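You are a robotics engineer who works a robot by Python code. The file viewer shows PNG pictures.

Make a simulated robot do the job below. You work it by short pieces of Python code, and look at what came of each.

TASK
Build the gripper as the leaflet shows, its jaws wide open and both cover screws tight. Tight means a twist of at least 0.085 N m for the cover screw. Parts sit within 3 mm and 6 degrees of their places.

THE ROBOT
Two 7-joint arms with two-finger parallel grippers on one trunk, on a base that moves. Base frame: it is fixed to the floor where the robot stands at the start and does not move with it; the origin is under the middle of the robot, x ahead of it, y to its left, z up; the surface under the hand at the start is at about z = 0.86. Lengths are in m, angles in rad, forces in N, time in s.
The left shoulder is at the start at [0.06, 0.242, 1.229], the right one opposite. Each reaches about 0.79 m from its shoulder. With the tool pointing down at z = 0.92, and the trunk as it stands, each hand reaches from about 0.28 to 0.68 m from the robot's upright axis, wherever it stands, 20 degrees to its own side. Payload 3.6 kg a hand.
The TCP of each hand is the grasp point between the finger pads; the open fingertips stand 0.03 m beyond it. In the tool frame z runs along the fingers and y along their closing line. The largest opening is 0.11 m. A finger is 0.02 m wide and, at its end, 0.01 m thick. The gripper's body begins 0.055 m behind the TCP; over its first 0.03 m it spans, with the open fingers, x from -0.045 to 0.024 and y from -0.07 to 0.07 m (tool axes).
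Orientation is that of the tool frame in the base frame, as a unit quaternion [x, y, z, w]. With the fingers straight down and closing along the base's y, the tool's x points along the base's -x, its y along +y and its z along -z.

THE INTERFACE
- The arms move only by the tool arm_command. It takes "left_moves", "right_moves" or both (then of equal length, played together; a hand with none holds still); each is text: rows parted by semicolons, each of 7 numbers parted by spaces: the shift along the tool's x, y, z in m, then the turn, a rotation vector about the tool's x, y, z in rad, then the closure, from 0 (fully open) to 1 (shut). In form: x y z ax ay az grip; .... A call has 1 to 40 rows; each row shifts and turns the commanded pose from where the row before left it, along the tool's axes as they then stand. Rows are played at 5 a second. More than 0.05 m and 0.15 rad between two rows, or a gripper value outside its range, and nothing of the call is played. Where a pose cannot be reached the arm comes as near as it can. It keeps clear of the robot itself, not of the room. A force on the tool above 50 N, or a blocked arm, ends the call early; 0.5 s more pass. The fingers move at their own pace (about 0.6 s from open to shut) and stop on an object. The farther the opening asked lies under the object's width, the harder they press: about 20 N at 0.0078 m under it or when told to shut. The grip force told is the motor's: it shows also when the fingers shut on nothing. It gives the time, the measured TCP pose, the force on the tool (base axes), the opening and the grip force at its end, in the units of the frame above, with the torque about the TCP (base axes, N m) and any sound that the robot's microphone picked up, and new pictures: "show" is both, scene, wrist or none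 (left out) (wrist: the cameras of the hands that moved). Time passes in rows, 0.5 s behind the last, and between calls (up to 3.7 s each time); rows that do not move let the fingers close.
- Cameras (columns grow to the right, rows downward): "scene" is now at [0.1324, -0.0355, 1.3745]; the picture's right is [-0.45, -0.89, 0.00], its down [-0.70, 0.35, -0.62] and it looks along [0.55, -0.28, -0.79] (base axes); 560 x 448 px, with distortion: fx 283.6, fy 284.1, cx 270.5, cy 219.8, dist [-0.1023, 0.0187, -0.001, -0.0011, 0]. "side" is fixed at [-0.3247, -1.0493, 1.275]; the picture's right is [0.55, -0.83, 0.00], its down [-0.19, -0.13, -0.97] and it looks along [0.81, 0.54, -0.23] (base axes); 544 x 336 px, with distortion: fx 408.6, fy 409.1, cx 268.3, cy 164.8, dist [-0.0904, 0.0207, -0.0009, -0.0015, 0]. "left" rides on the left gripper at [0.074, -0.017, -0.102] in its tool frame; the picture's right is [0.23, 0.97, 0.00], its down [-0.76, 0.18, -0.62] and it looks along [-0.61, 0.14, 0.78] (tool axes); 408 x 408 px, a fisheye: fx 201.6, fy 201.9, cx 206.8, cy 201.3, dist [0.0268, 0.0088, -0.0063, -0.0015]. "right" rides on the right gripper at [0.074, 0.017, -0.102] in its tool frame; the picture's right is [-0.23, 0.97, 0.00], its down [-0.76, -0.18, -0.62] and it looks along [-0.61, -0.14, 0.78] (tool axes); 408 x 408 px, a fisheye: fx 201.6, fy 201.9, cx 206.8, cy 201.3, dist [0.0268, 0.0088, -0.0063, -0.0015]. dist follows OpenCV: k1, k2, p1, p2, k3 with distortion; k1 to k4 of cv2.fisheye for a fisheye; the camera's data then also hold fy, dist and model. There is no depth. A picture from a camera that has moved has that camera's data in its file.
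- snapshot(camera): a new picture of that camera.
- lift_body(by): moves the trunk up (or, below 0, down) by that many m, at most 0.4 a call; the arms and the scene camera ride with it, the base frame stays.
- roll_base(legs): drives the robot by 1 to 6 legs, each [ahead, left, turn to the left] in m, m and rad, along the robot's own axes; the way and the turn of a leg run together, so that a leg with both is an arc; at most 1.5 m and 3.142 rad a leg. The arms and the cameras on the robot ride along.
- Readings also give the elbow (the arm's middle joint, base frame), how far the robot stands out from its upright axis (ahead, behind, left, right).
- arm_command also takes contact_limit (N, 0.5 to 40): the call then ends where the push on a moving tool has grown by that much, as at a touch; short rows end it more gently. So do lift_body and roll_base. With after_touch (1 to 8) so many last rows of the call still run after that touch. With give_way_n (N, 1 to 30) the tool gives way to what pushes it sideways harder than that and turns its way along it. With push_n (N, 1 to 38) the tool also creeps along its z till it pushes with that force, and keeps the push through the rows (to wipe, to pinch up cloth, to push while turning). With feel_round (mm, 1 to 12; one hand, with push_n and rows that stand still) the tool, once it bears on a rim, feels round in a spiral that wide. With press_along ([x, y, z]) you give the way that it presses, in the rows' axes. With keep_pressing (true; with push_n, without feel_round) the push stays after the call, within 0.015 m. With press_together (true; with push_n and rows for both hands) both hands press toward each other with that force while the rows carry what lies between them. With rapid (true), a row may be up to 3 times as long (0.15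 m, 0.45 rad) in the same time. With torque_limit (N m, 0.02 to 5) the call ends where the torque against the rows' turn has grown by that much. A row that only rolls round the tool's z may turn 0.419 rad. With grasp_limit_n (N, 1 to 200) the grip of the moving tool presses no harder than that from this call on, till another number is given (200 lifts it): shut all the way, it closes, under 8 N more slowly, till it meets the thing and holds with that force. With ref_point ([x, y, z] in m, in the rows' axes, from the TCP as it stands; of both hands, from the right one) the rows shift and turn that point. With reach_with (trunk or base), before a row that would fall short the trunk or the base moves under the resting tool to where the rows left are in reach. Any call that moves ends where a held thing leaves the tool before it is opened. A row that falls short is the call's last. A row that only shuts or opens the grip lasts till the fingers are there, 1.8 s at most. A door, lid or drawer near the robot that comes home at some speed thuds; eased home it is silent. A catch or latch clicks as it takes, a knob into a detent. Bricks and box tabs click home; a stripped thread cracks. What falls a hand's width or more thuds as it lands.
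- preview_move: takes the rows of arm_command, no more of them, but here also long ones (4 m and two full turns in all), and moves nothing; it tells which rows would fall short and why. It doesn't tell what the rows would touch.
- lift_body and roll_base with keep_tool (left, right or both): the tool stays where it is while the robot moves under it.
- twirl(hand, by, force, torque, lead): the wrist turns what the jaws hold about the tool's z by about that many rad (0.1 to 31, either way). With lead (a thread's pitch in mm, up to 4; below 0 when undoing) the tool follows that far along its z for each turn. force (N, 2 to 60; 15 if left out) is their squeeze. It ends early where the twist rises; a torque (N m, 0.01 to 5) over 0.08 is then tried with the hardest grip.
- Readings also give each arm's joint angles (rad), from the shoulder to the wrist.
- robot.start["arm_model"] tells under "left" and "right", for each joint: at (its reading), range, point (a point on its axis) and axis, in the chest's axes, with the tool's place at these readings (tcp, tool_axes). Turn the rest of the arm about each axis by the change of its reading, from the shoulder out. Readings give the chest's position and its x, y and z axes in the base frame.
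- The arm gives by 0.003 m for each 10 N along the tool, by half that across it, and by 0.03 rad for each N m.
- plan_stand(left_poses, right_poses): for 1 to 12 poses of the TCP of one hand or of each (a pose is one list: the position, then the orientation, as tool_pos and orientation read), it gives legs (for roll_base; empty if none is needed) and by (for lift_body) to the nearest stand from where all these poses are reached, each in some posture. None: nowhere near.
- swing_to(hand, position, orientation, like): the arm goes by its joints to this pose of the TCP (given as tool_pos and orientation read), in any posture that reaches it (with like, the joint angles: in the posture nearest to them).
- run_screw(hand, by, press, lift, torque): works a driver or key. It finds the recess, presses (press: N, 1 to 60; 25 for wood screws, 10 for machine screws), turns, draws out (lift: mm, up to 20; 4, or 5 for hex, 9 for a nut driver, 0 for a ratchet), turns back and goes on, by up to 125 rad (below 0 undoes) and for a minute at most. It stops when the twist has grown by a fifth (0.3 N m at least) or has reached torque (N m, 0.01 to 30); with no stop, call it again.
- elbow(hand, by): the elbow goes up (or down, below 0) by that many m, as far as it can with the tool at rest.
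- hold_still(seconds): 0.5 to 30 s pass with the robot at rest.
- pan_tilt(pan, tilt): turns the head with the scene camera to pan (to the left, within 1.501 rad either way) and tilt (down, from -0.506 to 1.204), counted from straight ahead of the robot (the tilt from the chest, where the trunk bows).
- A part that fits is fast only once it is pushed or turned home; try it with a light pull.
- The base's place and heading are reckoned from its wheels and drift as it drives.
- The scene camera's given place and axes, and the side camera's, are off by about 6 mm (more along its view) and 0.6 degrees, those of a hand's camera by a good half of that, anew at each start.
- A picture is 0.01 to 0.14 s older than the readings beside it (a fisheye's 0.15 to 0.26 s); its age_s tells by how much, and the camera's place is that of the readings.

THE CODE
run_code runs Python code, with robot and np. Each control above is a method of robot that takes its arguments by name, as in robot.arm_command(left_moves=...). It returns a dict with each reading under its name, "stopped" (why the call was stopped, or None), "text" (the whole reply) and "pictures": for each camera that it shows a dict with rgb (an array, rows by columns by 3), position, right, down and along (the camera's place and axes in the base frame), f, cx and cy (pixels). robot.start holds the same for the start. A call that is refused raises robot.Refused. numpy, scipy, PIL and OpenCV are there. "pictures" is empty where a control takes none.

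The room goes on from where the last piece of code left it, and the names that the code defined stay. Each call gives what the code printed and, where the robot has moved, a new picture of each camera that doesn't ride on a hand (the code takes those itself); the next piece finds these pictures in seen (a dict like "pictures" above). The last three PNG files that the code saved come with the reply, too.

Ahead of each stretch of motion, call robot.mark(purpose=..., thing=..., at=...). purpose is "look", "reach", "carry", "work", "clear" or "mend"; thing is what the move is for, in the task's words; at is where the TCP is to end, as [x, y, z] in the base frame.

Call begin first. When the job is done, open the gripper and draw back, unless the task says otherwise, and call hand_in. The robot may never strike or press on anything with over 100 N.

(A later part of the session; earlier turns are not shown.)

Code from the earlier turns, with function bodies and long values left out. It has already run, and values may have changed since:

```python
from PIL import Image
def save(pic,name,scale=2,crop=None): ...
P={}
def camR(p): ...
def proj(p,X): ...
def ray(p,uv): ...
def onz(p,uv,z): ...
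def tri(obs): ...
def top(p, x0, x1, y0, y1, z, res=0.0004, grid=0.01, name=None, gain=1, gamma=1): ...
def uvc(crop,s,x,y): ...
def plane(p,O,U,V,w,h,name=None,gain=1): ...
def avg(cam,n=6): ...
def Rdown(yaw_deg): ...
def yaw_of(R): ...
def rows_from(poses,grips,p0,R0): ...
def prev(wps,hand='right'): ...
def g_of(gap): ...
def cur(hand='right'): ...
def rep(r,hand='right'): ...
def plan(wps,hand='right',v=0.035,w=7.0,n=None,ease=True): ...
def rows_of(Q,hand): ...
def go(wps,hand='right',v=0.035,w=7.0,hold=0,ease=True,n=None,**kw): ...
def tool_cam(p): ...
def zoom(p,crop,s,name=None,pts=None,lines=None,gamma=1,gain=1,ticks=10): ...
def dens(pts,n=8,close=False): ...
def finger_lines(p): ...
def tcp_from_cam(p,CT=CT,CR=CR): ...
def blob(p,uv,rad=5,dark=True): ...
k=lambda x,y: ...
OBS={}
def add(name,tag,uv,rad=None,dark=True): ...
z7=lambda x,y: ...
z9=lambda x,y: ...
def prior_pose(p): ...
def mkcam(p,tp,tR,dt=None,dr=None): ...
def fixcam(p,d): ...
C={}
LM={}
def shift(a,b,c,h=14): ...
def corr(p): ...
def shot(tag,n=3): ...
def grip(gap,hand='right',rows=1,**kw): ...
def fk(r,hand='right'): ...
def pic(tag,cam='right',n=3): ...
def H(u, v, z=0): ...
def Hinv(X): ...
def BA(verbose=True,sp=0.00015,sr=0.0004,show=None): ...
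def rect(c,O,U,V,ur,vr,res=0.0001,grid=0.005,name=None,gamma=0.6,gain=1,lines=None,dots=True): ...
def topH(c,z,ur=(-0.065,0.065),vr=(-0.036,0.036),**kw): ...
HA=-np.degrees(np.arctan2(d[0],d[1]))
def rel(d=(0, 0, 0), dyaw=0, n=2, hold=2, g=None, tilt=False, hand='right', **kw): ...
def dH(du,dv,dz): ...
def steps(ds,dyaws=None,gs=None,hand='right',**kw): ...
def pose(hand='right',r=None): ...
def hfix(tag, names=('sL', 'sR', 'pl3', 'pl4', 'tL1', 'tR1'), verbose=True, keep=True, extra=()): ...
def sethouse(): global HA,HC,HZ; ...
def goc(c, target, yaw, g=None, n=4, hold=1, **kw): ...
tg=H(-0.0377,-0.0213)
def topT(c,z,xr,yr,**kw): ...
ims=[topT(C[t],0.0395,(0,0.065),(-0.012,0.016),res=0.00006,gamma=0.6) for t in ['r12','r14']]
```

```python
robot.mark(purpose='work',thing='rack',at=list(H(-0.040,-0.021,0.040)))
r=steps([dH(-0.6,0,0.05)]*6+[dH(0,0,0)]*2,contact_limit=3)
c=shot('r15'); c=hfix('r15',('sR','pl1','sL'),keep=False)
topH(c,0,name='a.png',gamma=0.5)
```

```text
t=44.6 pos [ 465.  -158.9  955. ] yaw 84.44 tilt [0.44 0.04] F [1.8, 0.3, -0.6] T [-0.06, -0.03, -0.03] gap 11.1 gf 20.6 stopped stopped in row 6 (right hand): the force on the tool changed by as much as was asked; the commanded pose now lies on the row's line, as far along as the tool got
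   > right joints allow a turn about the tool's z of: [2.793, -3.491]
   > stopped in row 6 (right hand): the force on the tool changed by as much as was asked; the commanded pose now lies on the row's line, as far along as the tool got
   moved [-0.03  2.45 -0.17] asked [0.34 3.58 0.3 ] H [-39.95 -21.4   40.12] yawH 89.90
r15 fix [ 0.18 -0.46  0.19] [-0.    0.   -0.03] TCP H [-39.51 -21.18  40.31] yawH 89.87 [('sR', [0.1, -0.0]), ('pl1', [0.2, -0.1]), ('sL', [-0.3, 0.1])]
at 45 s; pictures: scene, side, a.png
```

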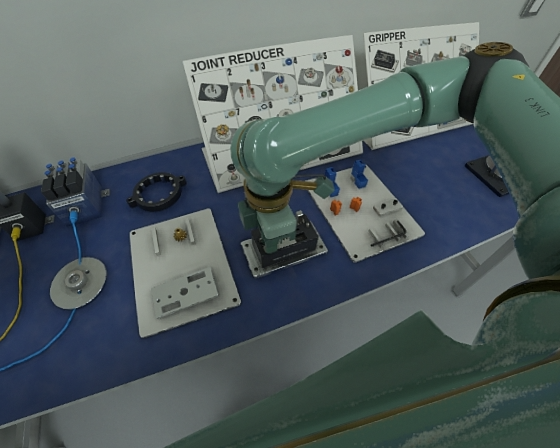

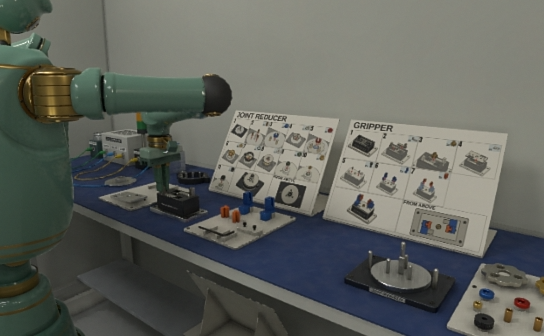

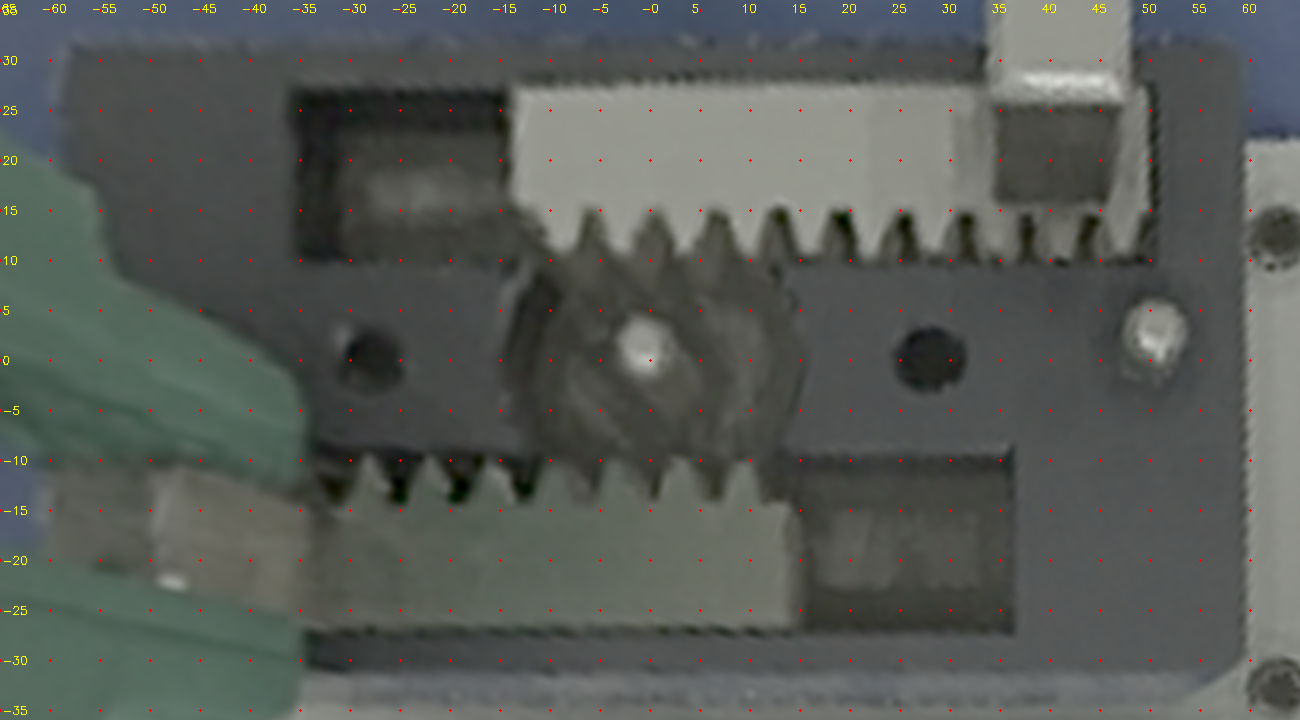

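```python
def gear_outline(cx,cy,ph,N=12,ro=0.0139,rr=0.0097):
    pts=[]
    for i in range(N):
        a=np.radians(ph)+i*2*np.pi/N
        for r_,da in [(rr,-0.0019/rr),(0.012,-0.00145/0.012),(ro,-0.0005/ro),(ro,0.0005/ro),(0.012,0.00145/0.012),(rr,0.0019/rr)]:
            pts.append((cx+r_*np.cos(a+da),cy+r_*np.sin(a+da)))
    return pts+pts[:1]
def circ(cx,cy,r,n=40): return [(cx+r*np.cos(a),cy+r*np.sin(a)) for a in np.linspace(0,2*np.pi,n)]
pb=LM['pin_b']; print(pb)
def topB(c,O,z,hw,**kw):  # centred on O; right = -y, up = +x
    return rect(c,np.array([O[0],O[1],z]),np.array([0,-1.,0]),np.array([1.,0,0]),(-hw,hw),(-hw,hw),**kw)
ims=[topB(C[t],pb,0.876,0.02,res=0.00008,gamma=0.7,gain=1.3,lines=[circ(0,0,0.014)]) for t in ['r3','r4','r10']]
ims2=[topB(C[t],pb,pb[2],0.02,res=0.00008,gamma=0.7,gain=1.3,lines=[circ(0,0,0.006)]) for t in ['r3','r4','r10']]
Image.fromarray(np.vstack([np.hstack(ims),np.hstack(ims2)])).save('a.png')
```

```text
[ 0.60694774 -0.01142342  0.88734518]
at 45 s; pictures: a.png
```

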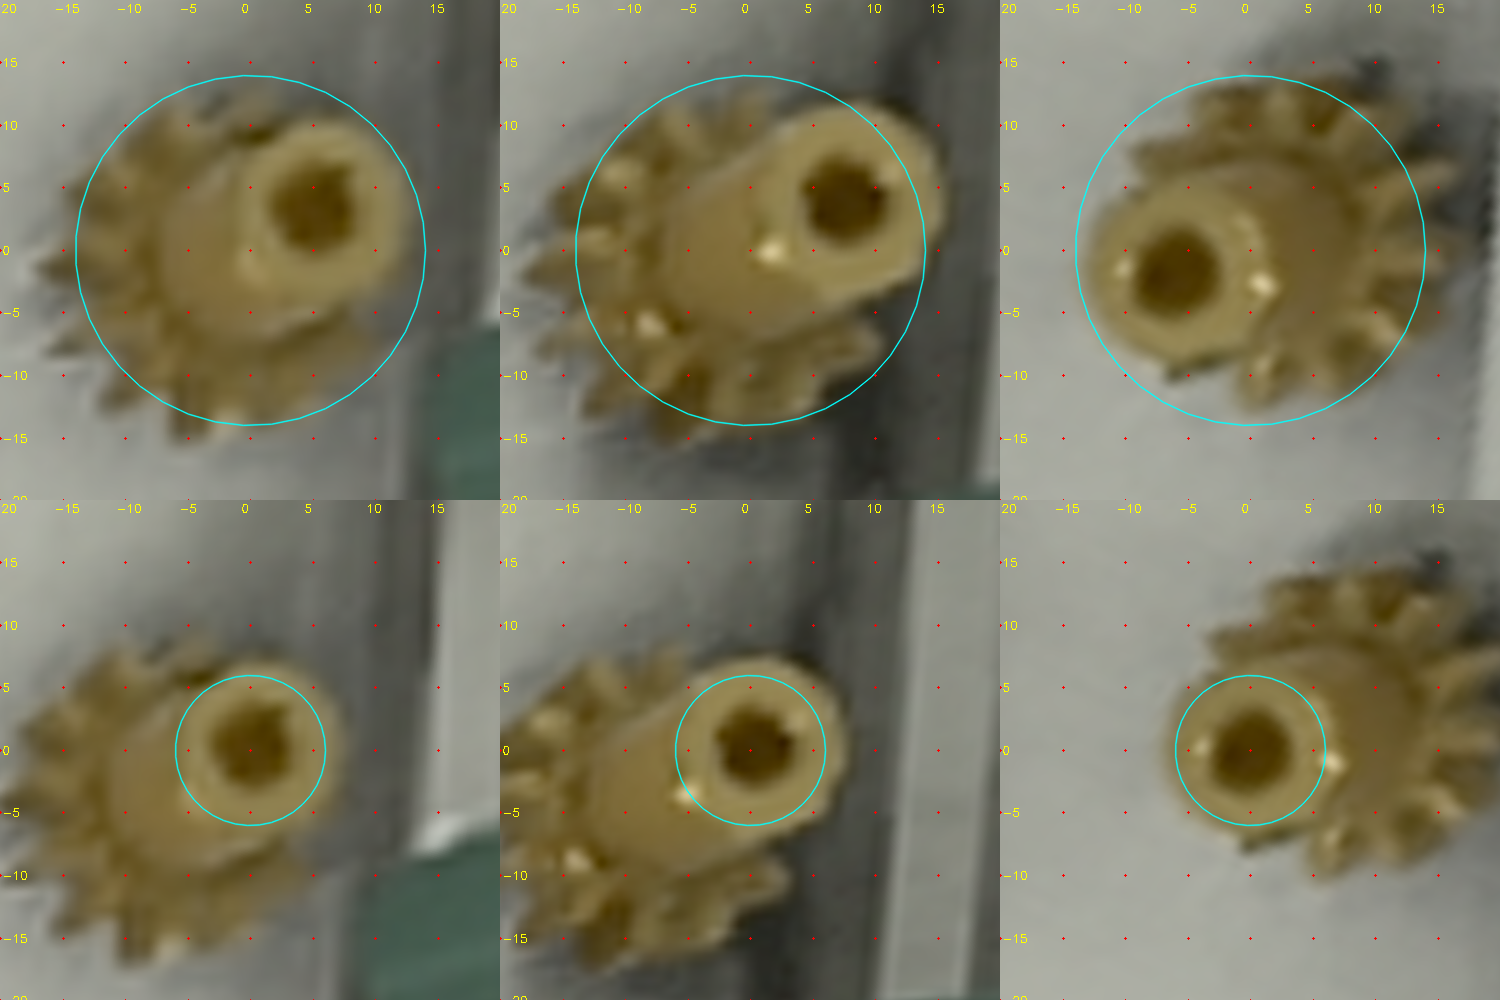

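```python
p0,y0=cur()
robot.mark(purpose='clear',thing='rack',at=[p0[0],p0[1],0.978])
g=g_of(0.017)
steps([(0,0,0)]+[(0,0,0.004),(0,0,0.008),(0,0,0.012)],gs=[g]*4)
robot.mark(purpose='reach',thing='pinion',at=[0.607,-0.0114,0.909])
go([(0.52,-0.10,0.985,84.6,g_of(0.024)),(0.598,-0.02,0.96,84.6,g_of(0.028)),(0.607,-0.0114,0.925,84.6,g_of(0.028))],v=0.03,hold=3)
c=shot('r16'); save(c,'a.png',3)
ims=[topB(c,pb,z,0.02,res=0.00008,gamma=0.7,gain=1.3,lines=[circ(0,0,r_)]) for z,r_ in [(0.865,0.0135),(0.876,0.0135),(pb[2],0.007)]]
Image.fromarray(np.hstack(ims)).save('b.png')
```

```text
t=46.4 pos [ 465.5 -159.   978.4] yaw 84.48 tilt [0.44 0.01] F [-0.2, 0.3, 0.2] T [0.0, 0.03, 0.02] gap 17.2 gf 0.1 stopped None
   > right joints allow a turn about the tool's z of: [2.967, -4.014]
   moved [ 0.5  -0.09 23.31] asked [ 0.  0. 24.] H [-39.91 -20.89  63.43] yawH 89.94
t=49.2 pos [604.5 -11.4 924.7] yaw 84.51 tilt [-0.43 -0.2 ] F [0.6, 0.0, -0.5] T [-0.06, -0.03, -0.01] gap 28.2 gf 0.1 stopped None
   > right joints allow a turn about the tool's z of: [3.316, -3.142]
at 49 s; pictures: scene, side, a.png, b.png
```

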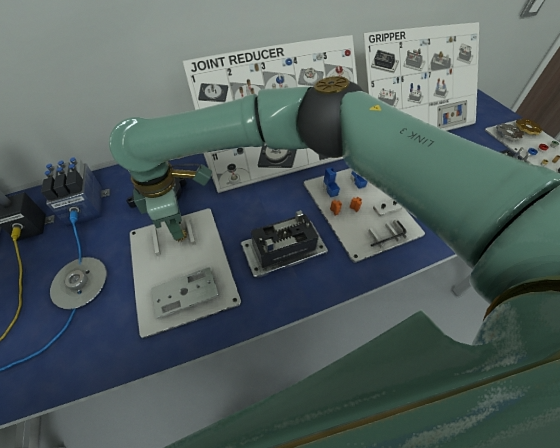

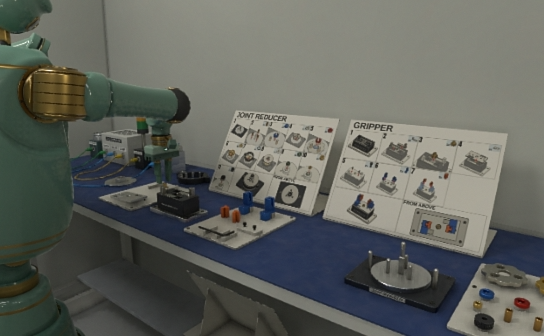

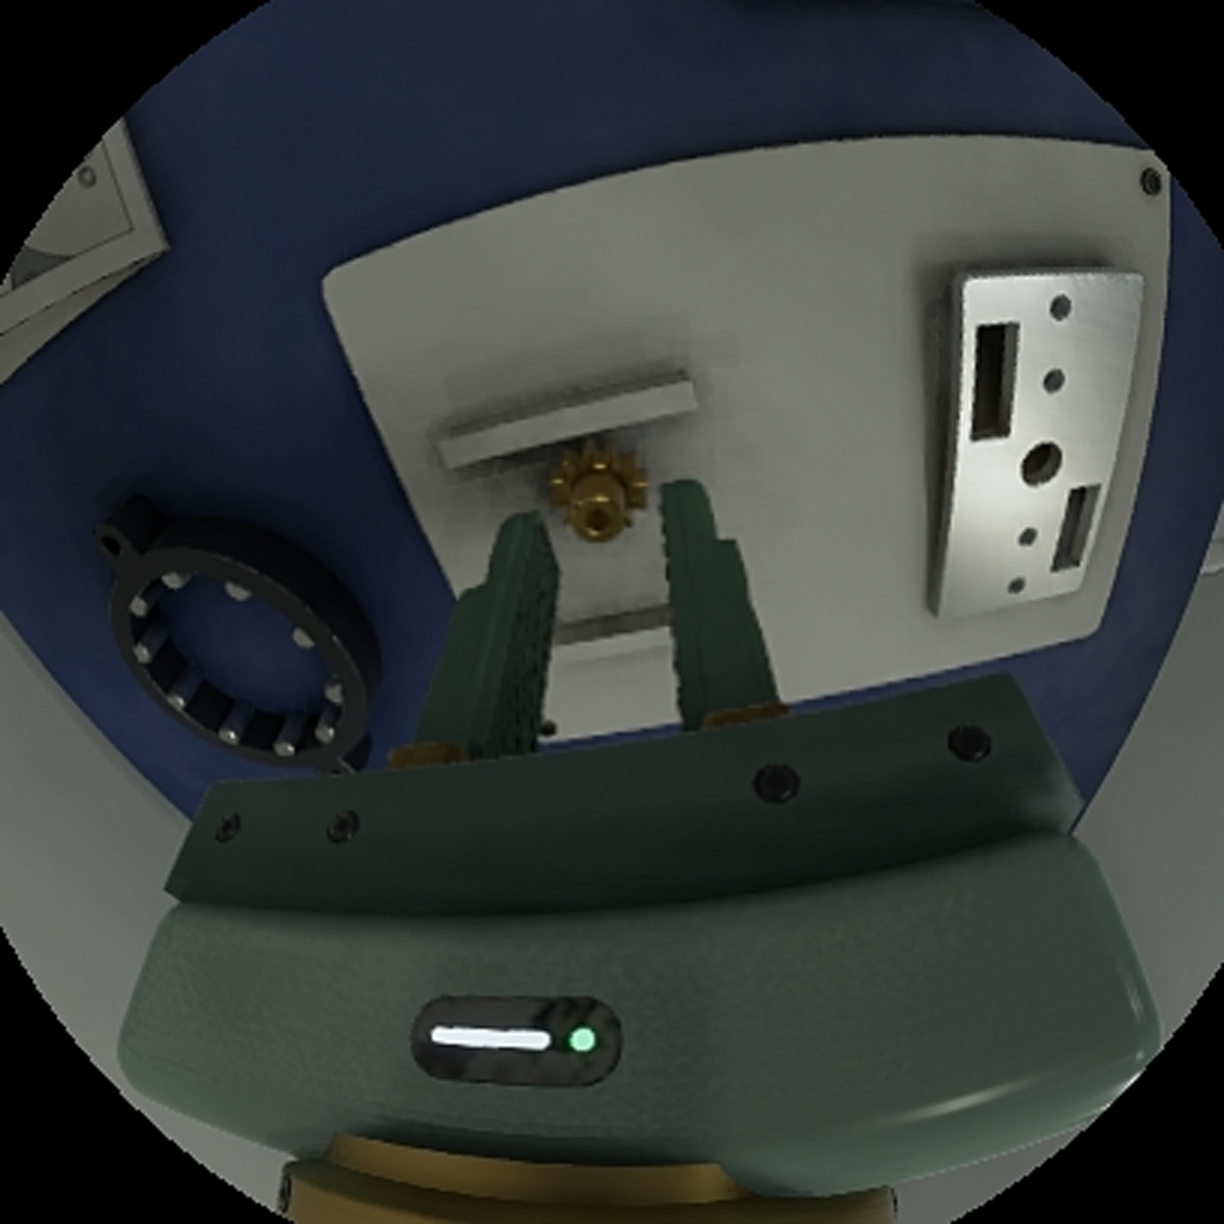

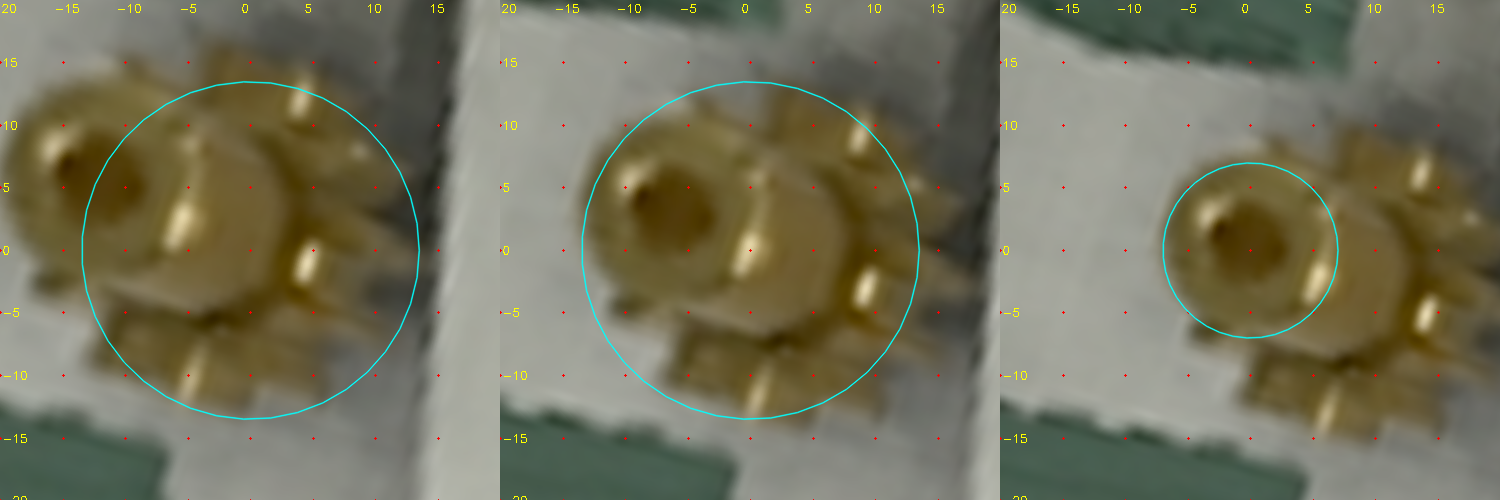

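```python
for a in [('tL1','r16',k(1151,182),5.5),('cv0','r16',k(1041,464),9.5),('cv1','r16',k(1060,307),5.5),('cv2','r16',k(1053,380),5.5),('cv3','r16',k(1027,537),4.5),('cv4','r16',k(1016,586),4),('pin_b','r16',proj(C['r16'],pb+[0.0004,0.0003,0]),None),('ra1','r16',k(694,395),None)]:
    print(a[:2],np.round(np.array(a[2]),1),np.round(add(*a),2))
s=BA(True,sp=0.0006,sr=0.001,show=['pin_b','cv0','cv1','cv2','cv3','cv4','sL','sR','pin','dL','dR','tL1']); sethouse()
c=C['r16']; pb=LM['pin_b']; print(c['tR'].inv().apply(pb-c['tp'])*1000)
robot.mark(purpose='reach',thing='pinion',at=[pb[0],pb[1],0.909])
goc(c,[pb[0],pb[1],0.9092],84.6,g=g_of(0.024),n=3,hold=1,tilt=True)
grip(0,rows=2)
c=shot('r17'); zoom(c,(160,130,250,210),10,'a.png',gamma=0.7)
```

```text
('tL1', 'r16') [383.3  60.3] [383.17  60.19]
('cv0', 'r16') [346.7 154.3] [346.76 154.1 ]
('cv1', 'r16') [353. 102.] [353.05 102.06]
('cv2', 'r16') [350.7 126.3] [350.8  126.45]
('cv3', 'r16') [342.  178.7] [342.2  178.55]
('cv4', 'r16') [338.3 195. ] [338.34 194.92]
('pin_b', 'r16') [199.1 173. ] [199.07 173.01]
('ra1', 'r16') [231.  131.3] [231.   131.33]
cost 35.0 n 185 dt [0.87 4.38 3.65] +- [0.35 0.32 0.92] dr [0.16 0.28 0.14] fw [ 0.82  0.89 -0.15  0.13 -0.14]
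r1 [-0.31  0.11  0.07] [ 0.02  0.01 -0.02]
r10 [0.71 0.16 0.98] [0.01 0.01 0.01]
r12 [ 0.02  0.05 -0.28] [-0.01 -0.    0.  ]
r16 [-0.1   0.09 -0.61] [ 0.   -0.01 -0.01]
r2 [ 0.3   0.37 -0.33] [ 0.   -0.    0.02]
r3 [-1.15 -0.15  0.54] [0.11 0.04 0.13]
r4 [-0.02 -0.47 -0.69] [-0.01  0.   -0.01]
r6 [-0.62  0.73 -0.37] [-0.01  0.01  0.02]
r7 [ 0.3  -1.14  0.47] [ 0. -0. -0.]
r8 [ 0.43  0.32 -0.13] [-0. -0. -0.]
r9 [-0.05 -0.14  0.69] [ 0. -0. -0.]
sc2 [-4.86 -1.9  -3.68] [ 0.43 -0.06  0.53]
tL1 [420.3 -64.8 865.7] [0.4 0.4 1. ]
sR [ 479.9 -228.5  914.9] [0.3 0.3 1. ]
sL [ 485.2 -172.9  915.2] [0.3 0.3 1. ]
cv0 [473.8  16.2 873.9] [0.5 0.4 1.1]
pin_b [607.  -11.5 887.6] [0.4 0.4 1. ]
cv1 [469.5 -33.2 877. ] [0.5 0.4 1.1]
cv2 [471.4 -11.3 875.8] [0.5 0.4 1.1]
cv3 [476.4  43.9 872.6] [0.6 0.5 1.2]
cv4 [478.3  65.7 871.4] [0.6 0.5 1.2]
dR [ 478.  -250.4  921.3] [1.  0.8 3.3]
dL [ 487.3 -151.1  922.4] [0.6 0.7 1.9]
pin [ 482.1 -200.8  918. ] [0.5 0.5 1.7]
[('r3', 'fing', array([-0.52,  1.3 ])), ('r6', 'fing', array([ 0.34, -0.77])), ('r6', 'fing', array([0.08, 0.86]))]
housing [ 0.48256439 -0.2006896 ] 0.9150713847046636 -5.4676435823216805 0.05584133201902571
[-0.15853967 -2.81466446 36.50547606]
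t=50.6 pos [607.2 -11.2 909.6] yaw 84.52 tilt [-0.07  0.09] F [-0.3, 0.5, 0.2] T [-0.01, 0.02, 0.0] gap 24.0 gf 0.1 stopped None
   > right joints allow a turn about the tool's z of: [3.316, -3.142]
   moved [  2.63   0.12 -15.14] asked [  2.55  -0.24 -14.94] H [-200.46  105.98   -5.47] yawH 89.99
t=51.4 pos [607.6 -11.1 910. ] yaw 84.52 tilt [-0.08  0.08] F [0.3, -0.5, 0.2] T [-0.01, 0.02, -0.01] gap 12.8 gf 20.3 stopped None
   > right joints allow a turn about the tool's z of: [3.316, -3.142]
at 51 s; pictures: scene, side, a.png
```

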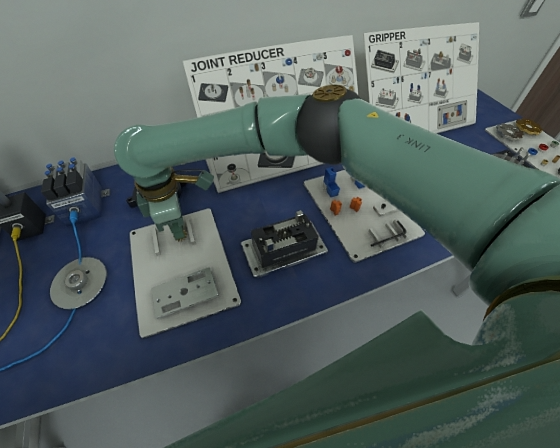

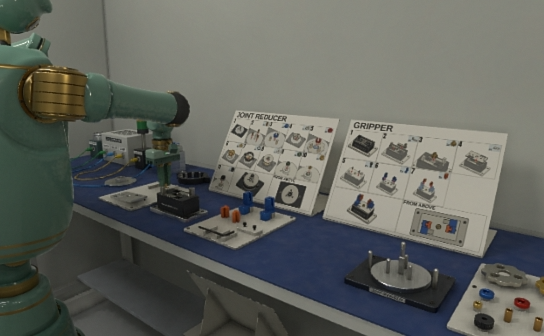

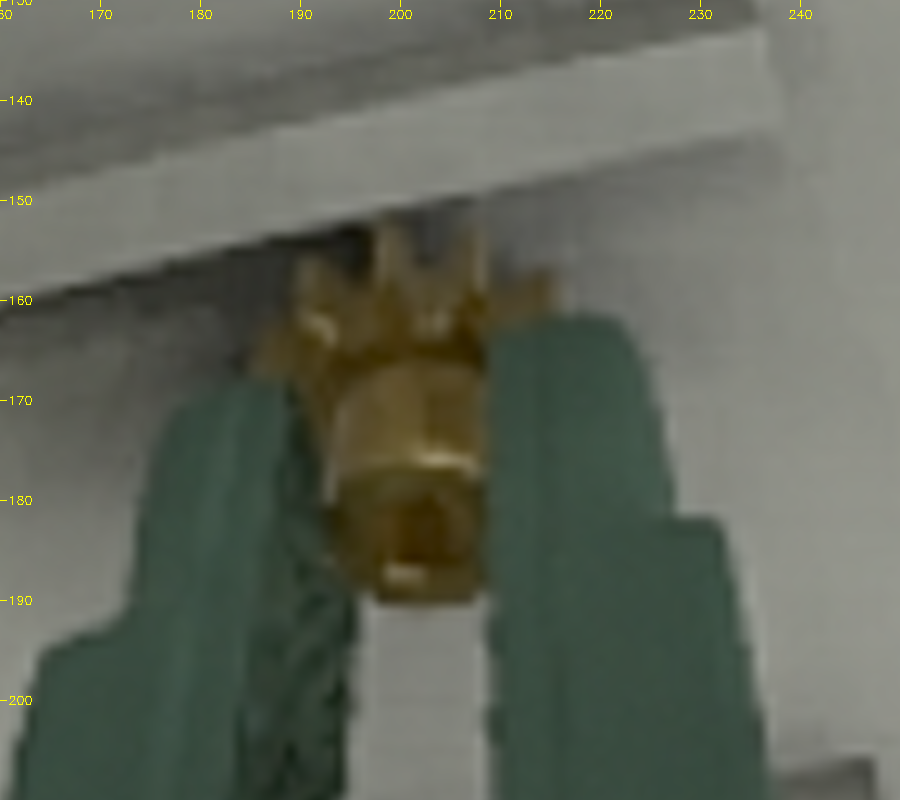

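```python
c=hfix('r17',('tL1','cv0','cv1','cv3'),keep=False)
print(c['tR'].inv().apply(pb-c['tp'])*1000)
tg=H(0,0)
robot.mark(purpose='carry',thing='pinion',at=[tg[0],tg[1],0.948])
go([(0.603,-0.018,0.955,84.6),(0.55,-0.10,0.992,84.6),(0.49,-0.19,0.988,84.6),(tg[0],tg[1],0.970,84.6)],v=0.03,hold=3)
c=shot('r18'); save(c,'a.png',3)
```

```text
Traceback (most recent call last):
  File "code44", line 2, in <module>
    c=hfix('r17',('tL1','cv0','cv1','cv3'),keep=False)
  File "code28", line 9, in hfix
    b=blob(p,uv,rad+0.7); b=blob(p,b,rad); obs.append((n,b))
  File "code12", line 12, in blob
    ys,xs=np.mgrid[y0-R:y0+R+1,x0-R:x0+R+1]; w=g[ys,xs]; d=np.hypot(xs-c[0],ys-c[1])
                                               ~^^^^^^^
IndexError: index 408 is out of bounds for axis 1 with size 408
at 51 s; pictures: none, as the robot has not moved
```

```python
c=hfix('r17',('cv0','cv1','cv2','cv3'),keep=False)
print(c['tR'].inv().apply(pb-c['tp'])*1000)
tg=H(0,0)
robot.mark(purpose='carry',thing='pinion',at=[tg[0],tg[1],0.948])
go([(0.603,-0.018,0.955,84.6),(0.55,-0.10,0.992,84.6),(0.49,-0.19,0.988,84.6),(tg[0],tg[1],0.970,84.6)],v=0.03,hold=3)
c=shot('r18'); save(c,'a.png',3)
zoom(c,(130,80,260,220),8,'b.png',gamma=0.6)
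```

```text
r17 fix [-0.67 -0.83  0.12] [0.01 0.01 0.04] TCP H [-199.81  105.84   -4.96] yawH 90.03 [('cv0', [1.6, 1.3]), ('cv1', [-0.3, -0.3]), ('cv2', [-0.2, -0.1]), ('cv3', [0.2, -0.4])]
[-0.33917957 -0.02775304 22.49515781]
t=54.7 pos [ 484.  -203.8  968.8] yaw 85.04 tilt [0.13 0.14] F [0.3, 0.6, -0.5] T [0.02, 0.02, 0.0] gap 12.8 gf 20.0 stopped None
   > right joints allow a turn about the tool's z of: [2.967, -3.316]
at 55 s; pictures: scene, side, a.png, b.png
```

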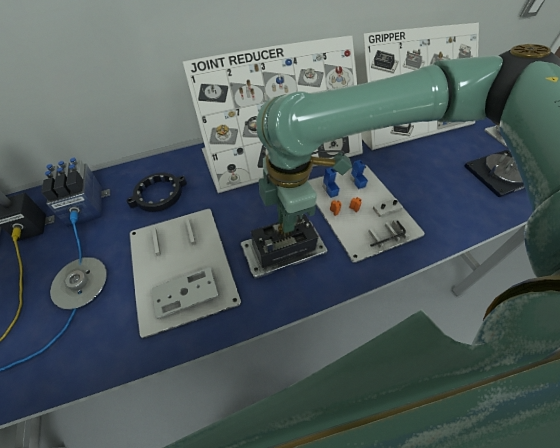

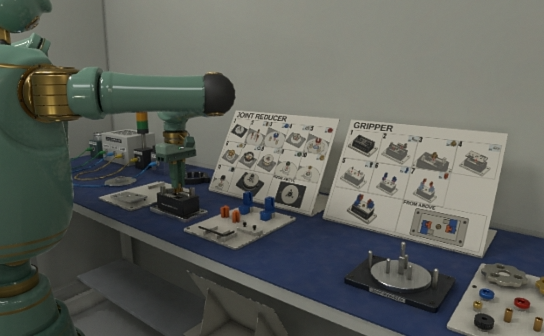

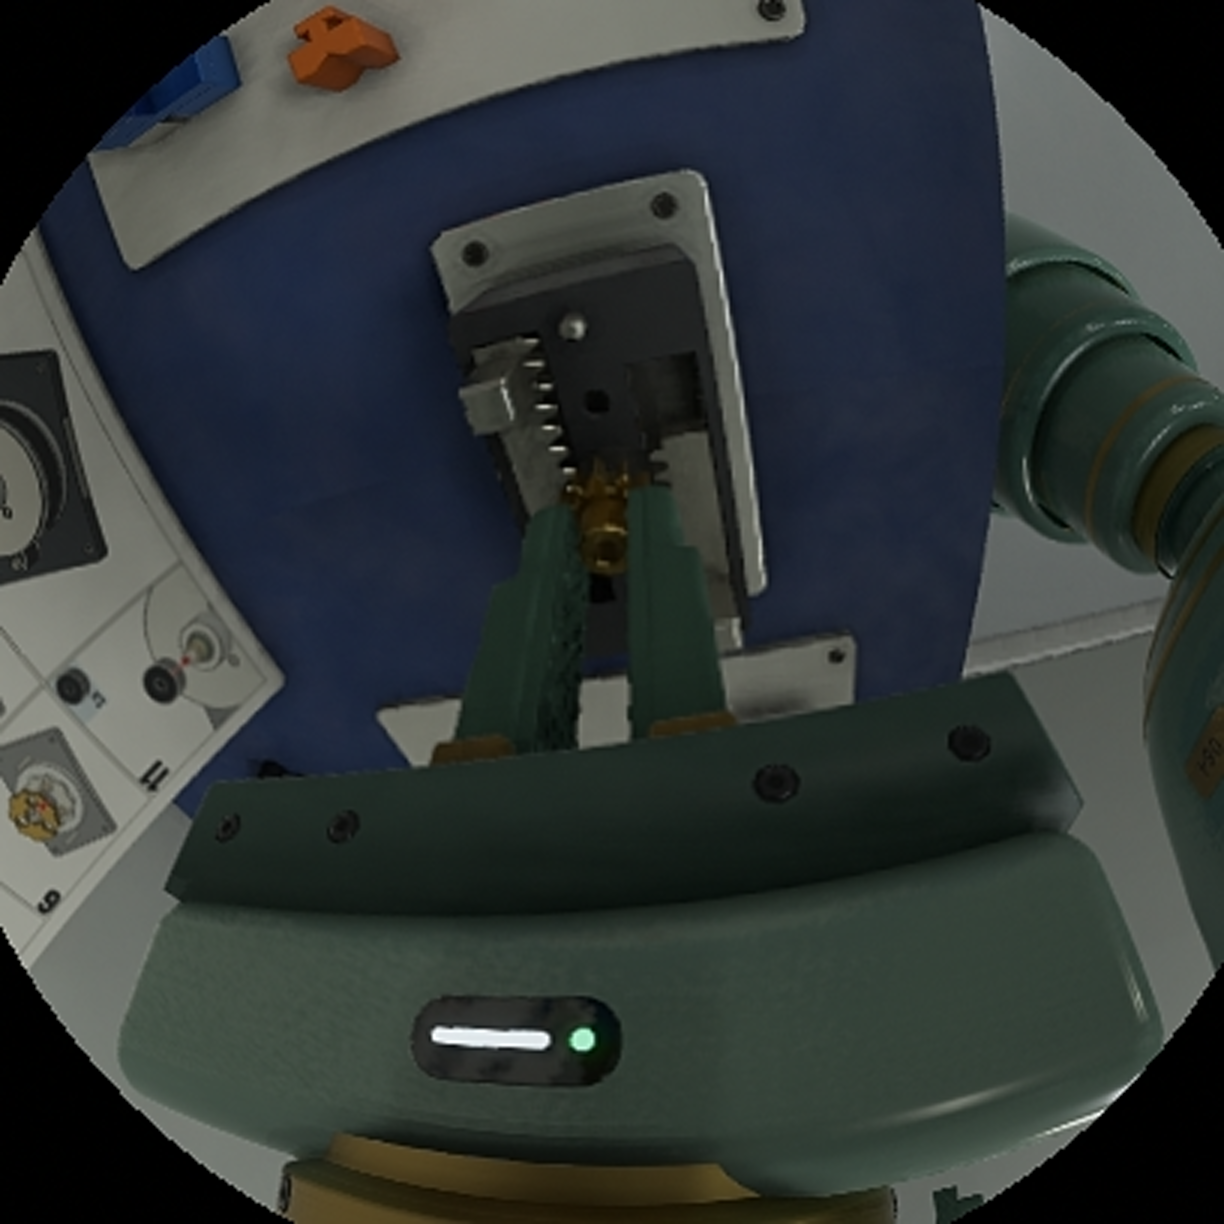

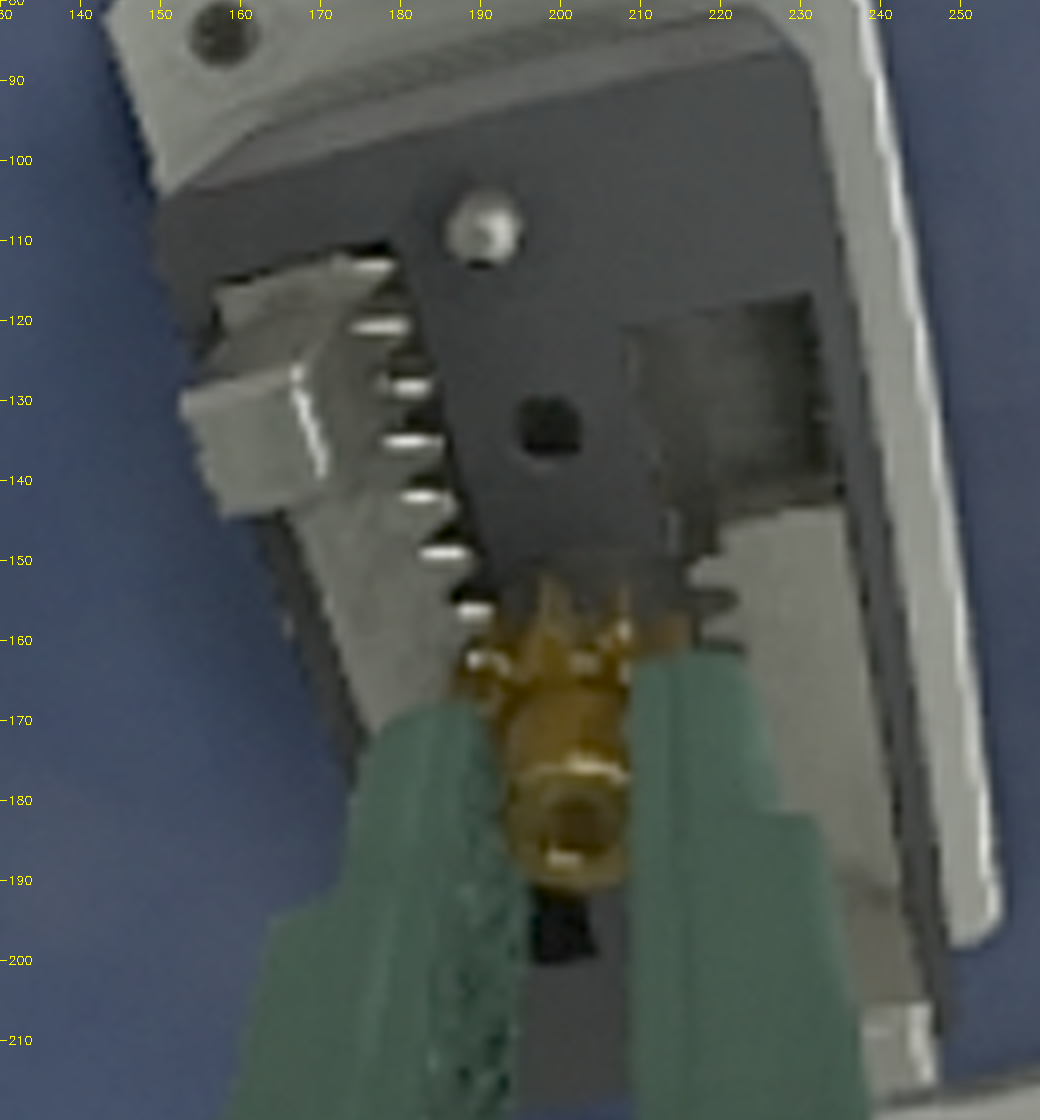

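```python
for a in [('pl1','r18',k(664,206),6),('pl2','r18',k(474,253),6),('tL1','r18',k(836,656),3.8),('sR','r18',k(596,401),5.8),('dR','r18',k(571,326),None),('tR1','r18',k(772,8),None)]:
    print(a[:2],np.round(np.array(a[2]),1),np.round(add(*a),2))
OBS['tR1'].pop('r18')
s=BA(False,sp=0.0006,sr=0.001); sethouse()
c=C['r18']; print(np.round(Hinv(c['tp'])*1000,2),round(yaw_of(c['tR'])-HA,2),np.degrees(c['tR'].apply([0,0,1])[:2]))
rows=[]
for t in ['r17','r18']:
    rows.append(np.hstack([topT(C[t],z,(-0.018,0.018),(-0.018,0.018),res=0.00008,gamma=0.6,gain=1.3,lines=L) for z,L in [(0.0225,[circ(0,0,0.007),circ(0,0,0.003)]),(0.034,[gear_outline(0,0,0),circ(0,0,0.007)]),(0.0448,[gear_outline(0,0,0)])]]))
Image.fromarray(np.vstack(rows)).save('a.png')
topH(c,0,name='b.png',gamma=0.5)
```

```text
('pl1', 'r18') [221.   68.3] [220.82  68.22]
('pl2', 'r18') [157.7  84. ] [157.96  84.37]
('tL1', 'r18') [278.3 218.3] [278.32 218.36]
('sR', 'r18') [198.3 133.3] [198.5 133.5]
('dR', 'r18') [190.  108.3] [190.   108.33]
('tR1', 'r18') [257.    2.3] [257.     2.33]
cost 35.3 n 195 dt [0.85 4.34 3.64] +- [0.34 0.31 0.92] dr [0.15 0.29 0.15] fw [ 0.82  0.89 -0.15  0.13 -0.19]
housing [ 0.48248596 -0.20068977] 0.9150309332380818 -5.488886893495256 0.05586212666437338
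[ 2.92  2.09 53.69] 90.53 [0.12978762 0.13864852]
at 55 s; pictures: a.png, b.png
```

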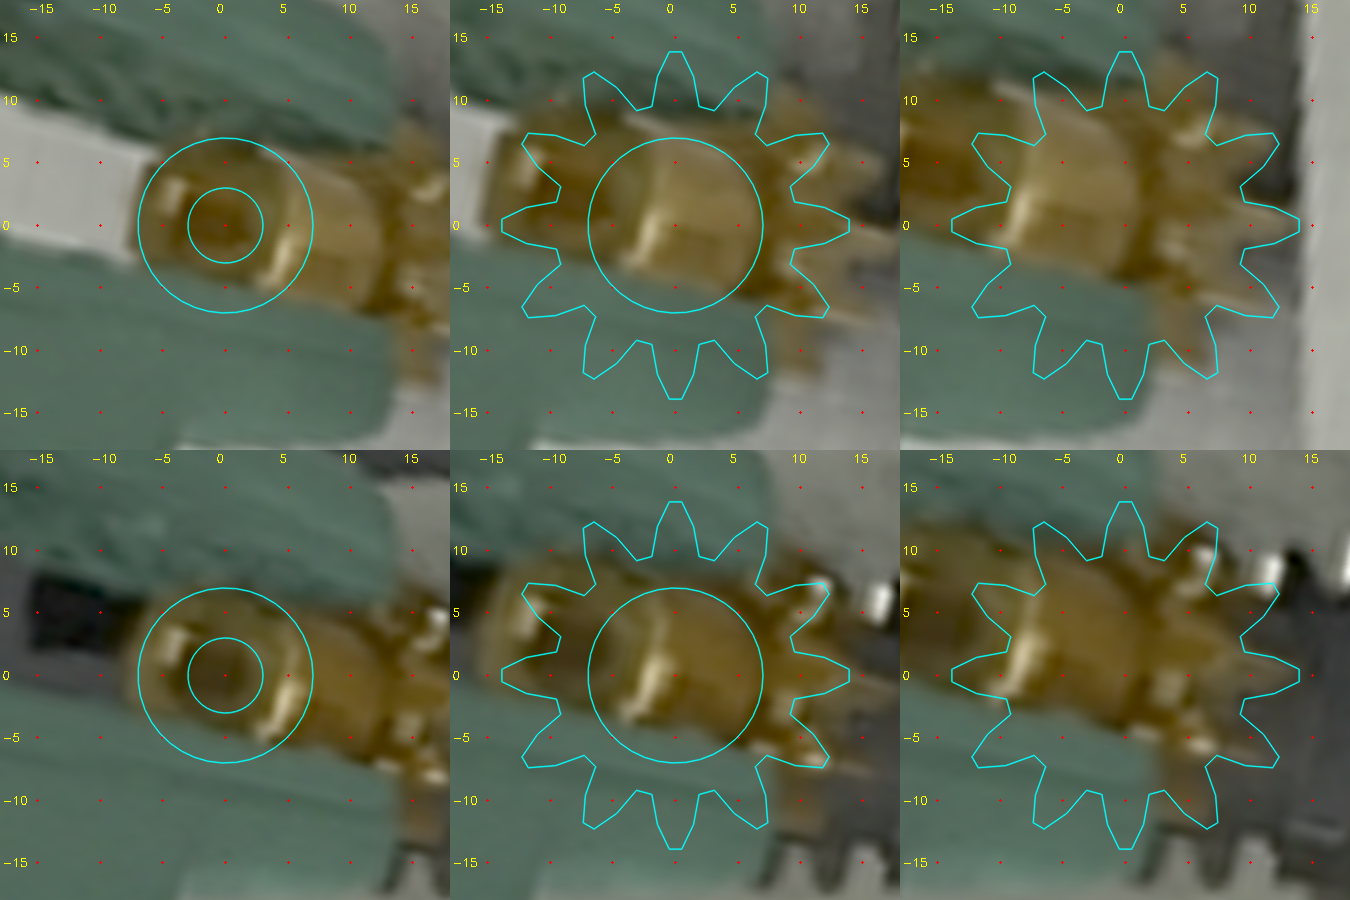

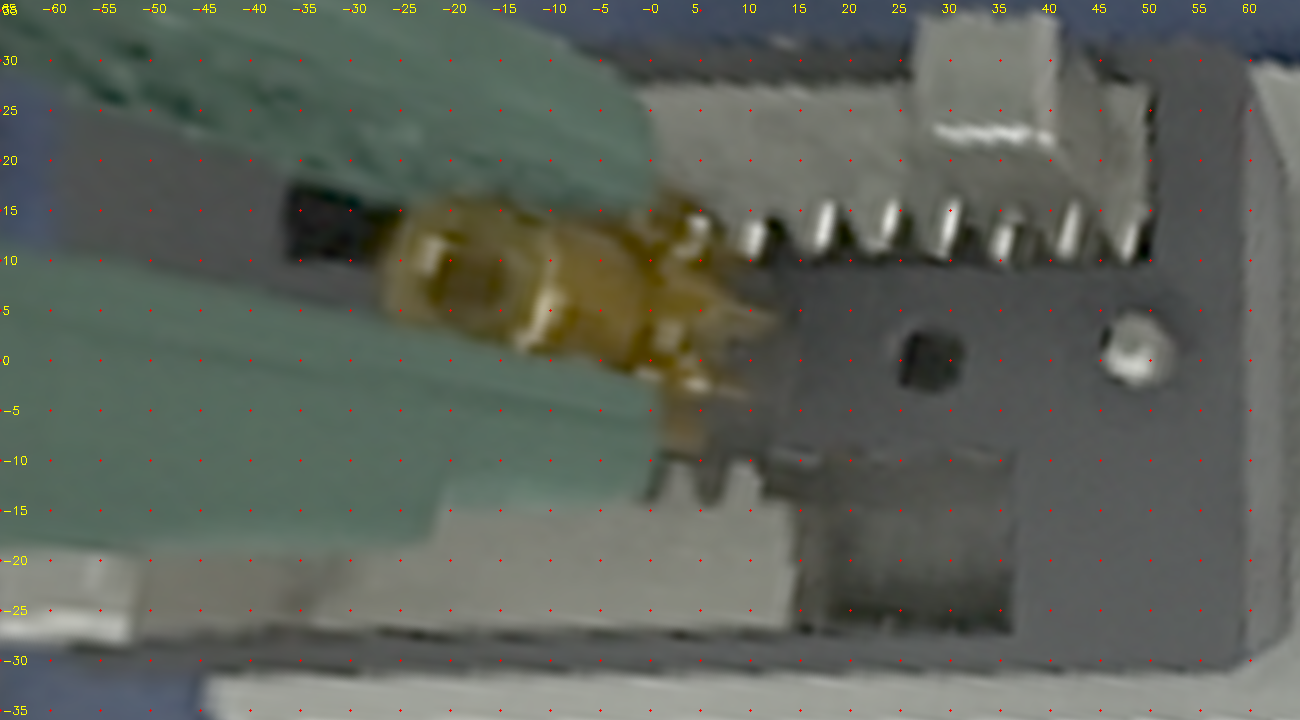

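```python
r=steps([dH(-1.05,-1.05,-1.2)]*2+[dH(0,0,-1)]*21,dyaws=[-0.25]*2+[0]*21,contact_limit=3)
```

```text
t=57.1 pos [ 482.8 -199.8  962.2] yaw 84.33 tilt [0.21 0.05] F [1.0, -0.7, 0.5] T [-0.06, -0.02, 0.02] gap 12.8 gf 20.3 stopped stopped in row 9 (right hand): the force on the tool changed by as much as was asked; the commanded pose now lies on the row's line, as far along as the tool got
   > right joints allow a turn about the tool's z of: [2.793, -3.316]
   > stopped in row 9 (right hand): the force on the tool changed by as much as was asked; the commanded pose now lies on the row's line, as far along as the tool got
   moved [-1.19  3.97 -6.59] asked [ -1.89   2.29 -23.4 ] H [-0.93  0.23 47.18] yawH 89.82
at 57 s; pictures: scene, side
```

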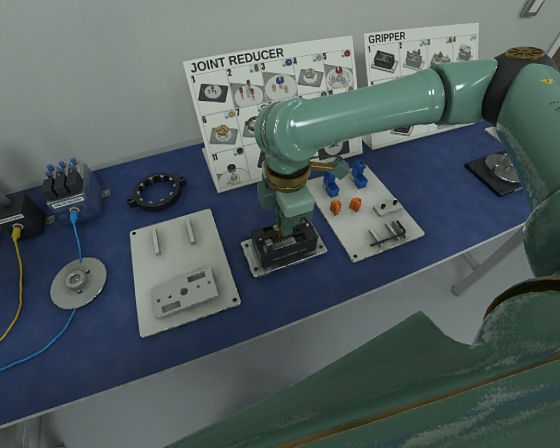

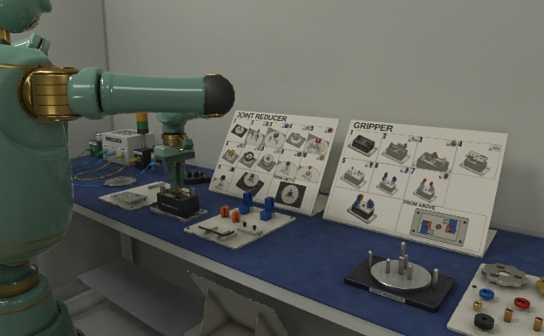

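```python
c=shot('r19'); c=hfix('r19',('sR','pl1','pl2','tL1'),keep=False)
topH(c,0,name='a.png',gamma=0.5)
```

```text
r19 fix [-0.1  -0.36  0.35] [0.01 0.01 0.04] TCP H [-0.56  0.16 47.53] yawH 89.86 [('sR', [-0.0, -0.1]), ('pl1', [-0.1, -0.2]), ('pl2', [-0.1, 0.2]), ('tL1', [0.5, 0.1])]
at 57 s; pictures: a.png
```

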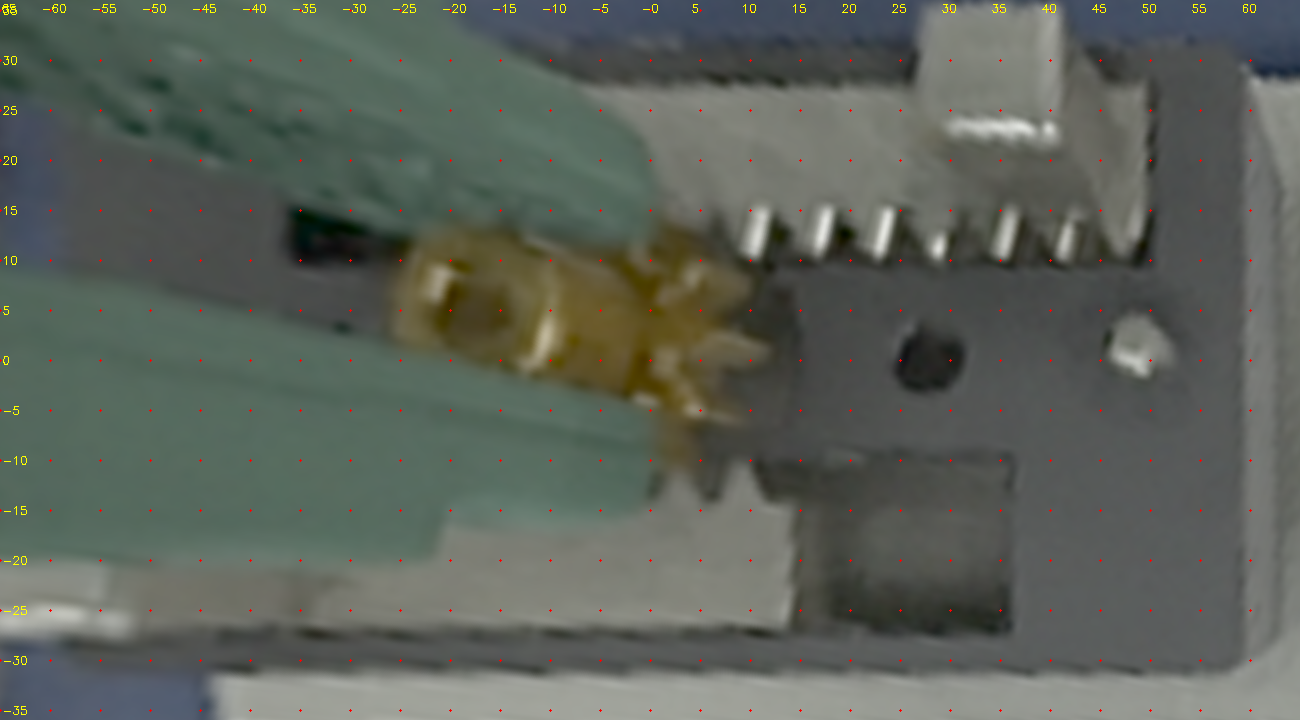

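```python
r=steps([dH(0.6,0,0.1)]*2+[dH(0,0,-1)]*17,contact_limit=3)
```

```text
t=61.0 pos [ 482.2 -201.4  950.3] yaw 84.52 tilt [0.24 0.09] F [1.3, -0.9, -1.3] T [-0.04, -0.07, 0.01] gap 12.8 gf 20.3 stopped stopped in row 17 (right hand): the force on the tool changed by as much as was asked; the commanded pose now lies on the row's line, as far along as the tool got
   > right joints allow a turn about the tool's z of: [2.793, -3.316]
   > stopped in row 17 (right hand): the force on the tool changed by as much as was asked; the commanded pose now lies on the row's line, as far along as the tool got
   moved [ -0.58  -1.59 -11.89] asked [ -0.11  -1.19 -16.8 ] H [ 0.72 -0.2  35.28] yawH 90.01
at 61 s; pictures: scene, side
```

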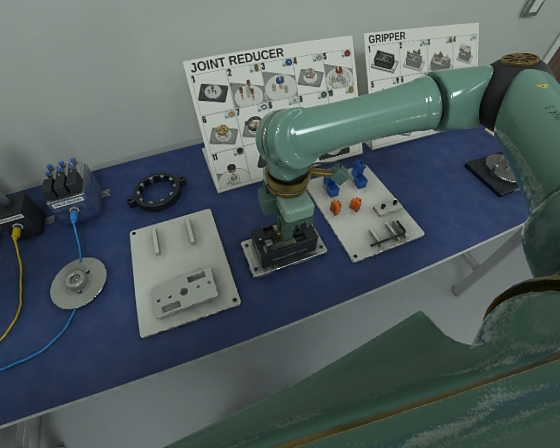

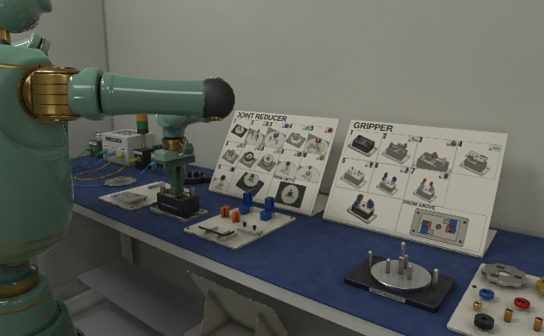

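```python
c=shot('r20'); c=hfix('r20',('sR','pl1','pl2','tL1'),keep=False)
topH(c,0,name='a.png',gamma=0.5)
```

```text
r20 fix [-0.23  0.35  0.1 ] [ 0.01  0.01 -0.01] TCP H [ 0.39 -0.47 35.39] yawH 90.00 [('sR', [-0.0, -0.0]), ('pl1', [0.1, -0.1]), ('pl2', [0.1, 0.1]), ('tL1', [-0.0, 0.1])]
at 61 s; pictures: a.png
```

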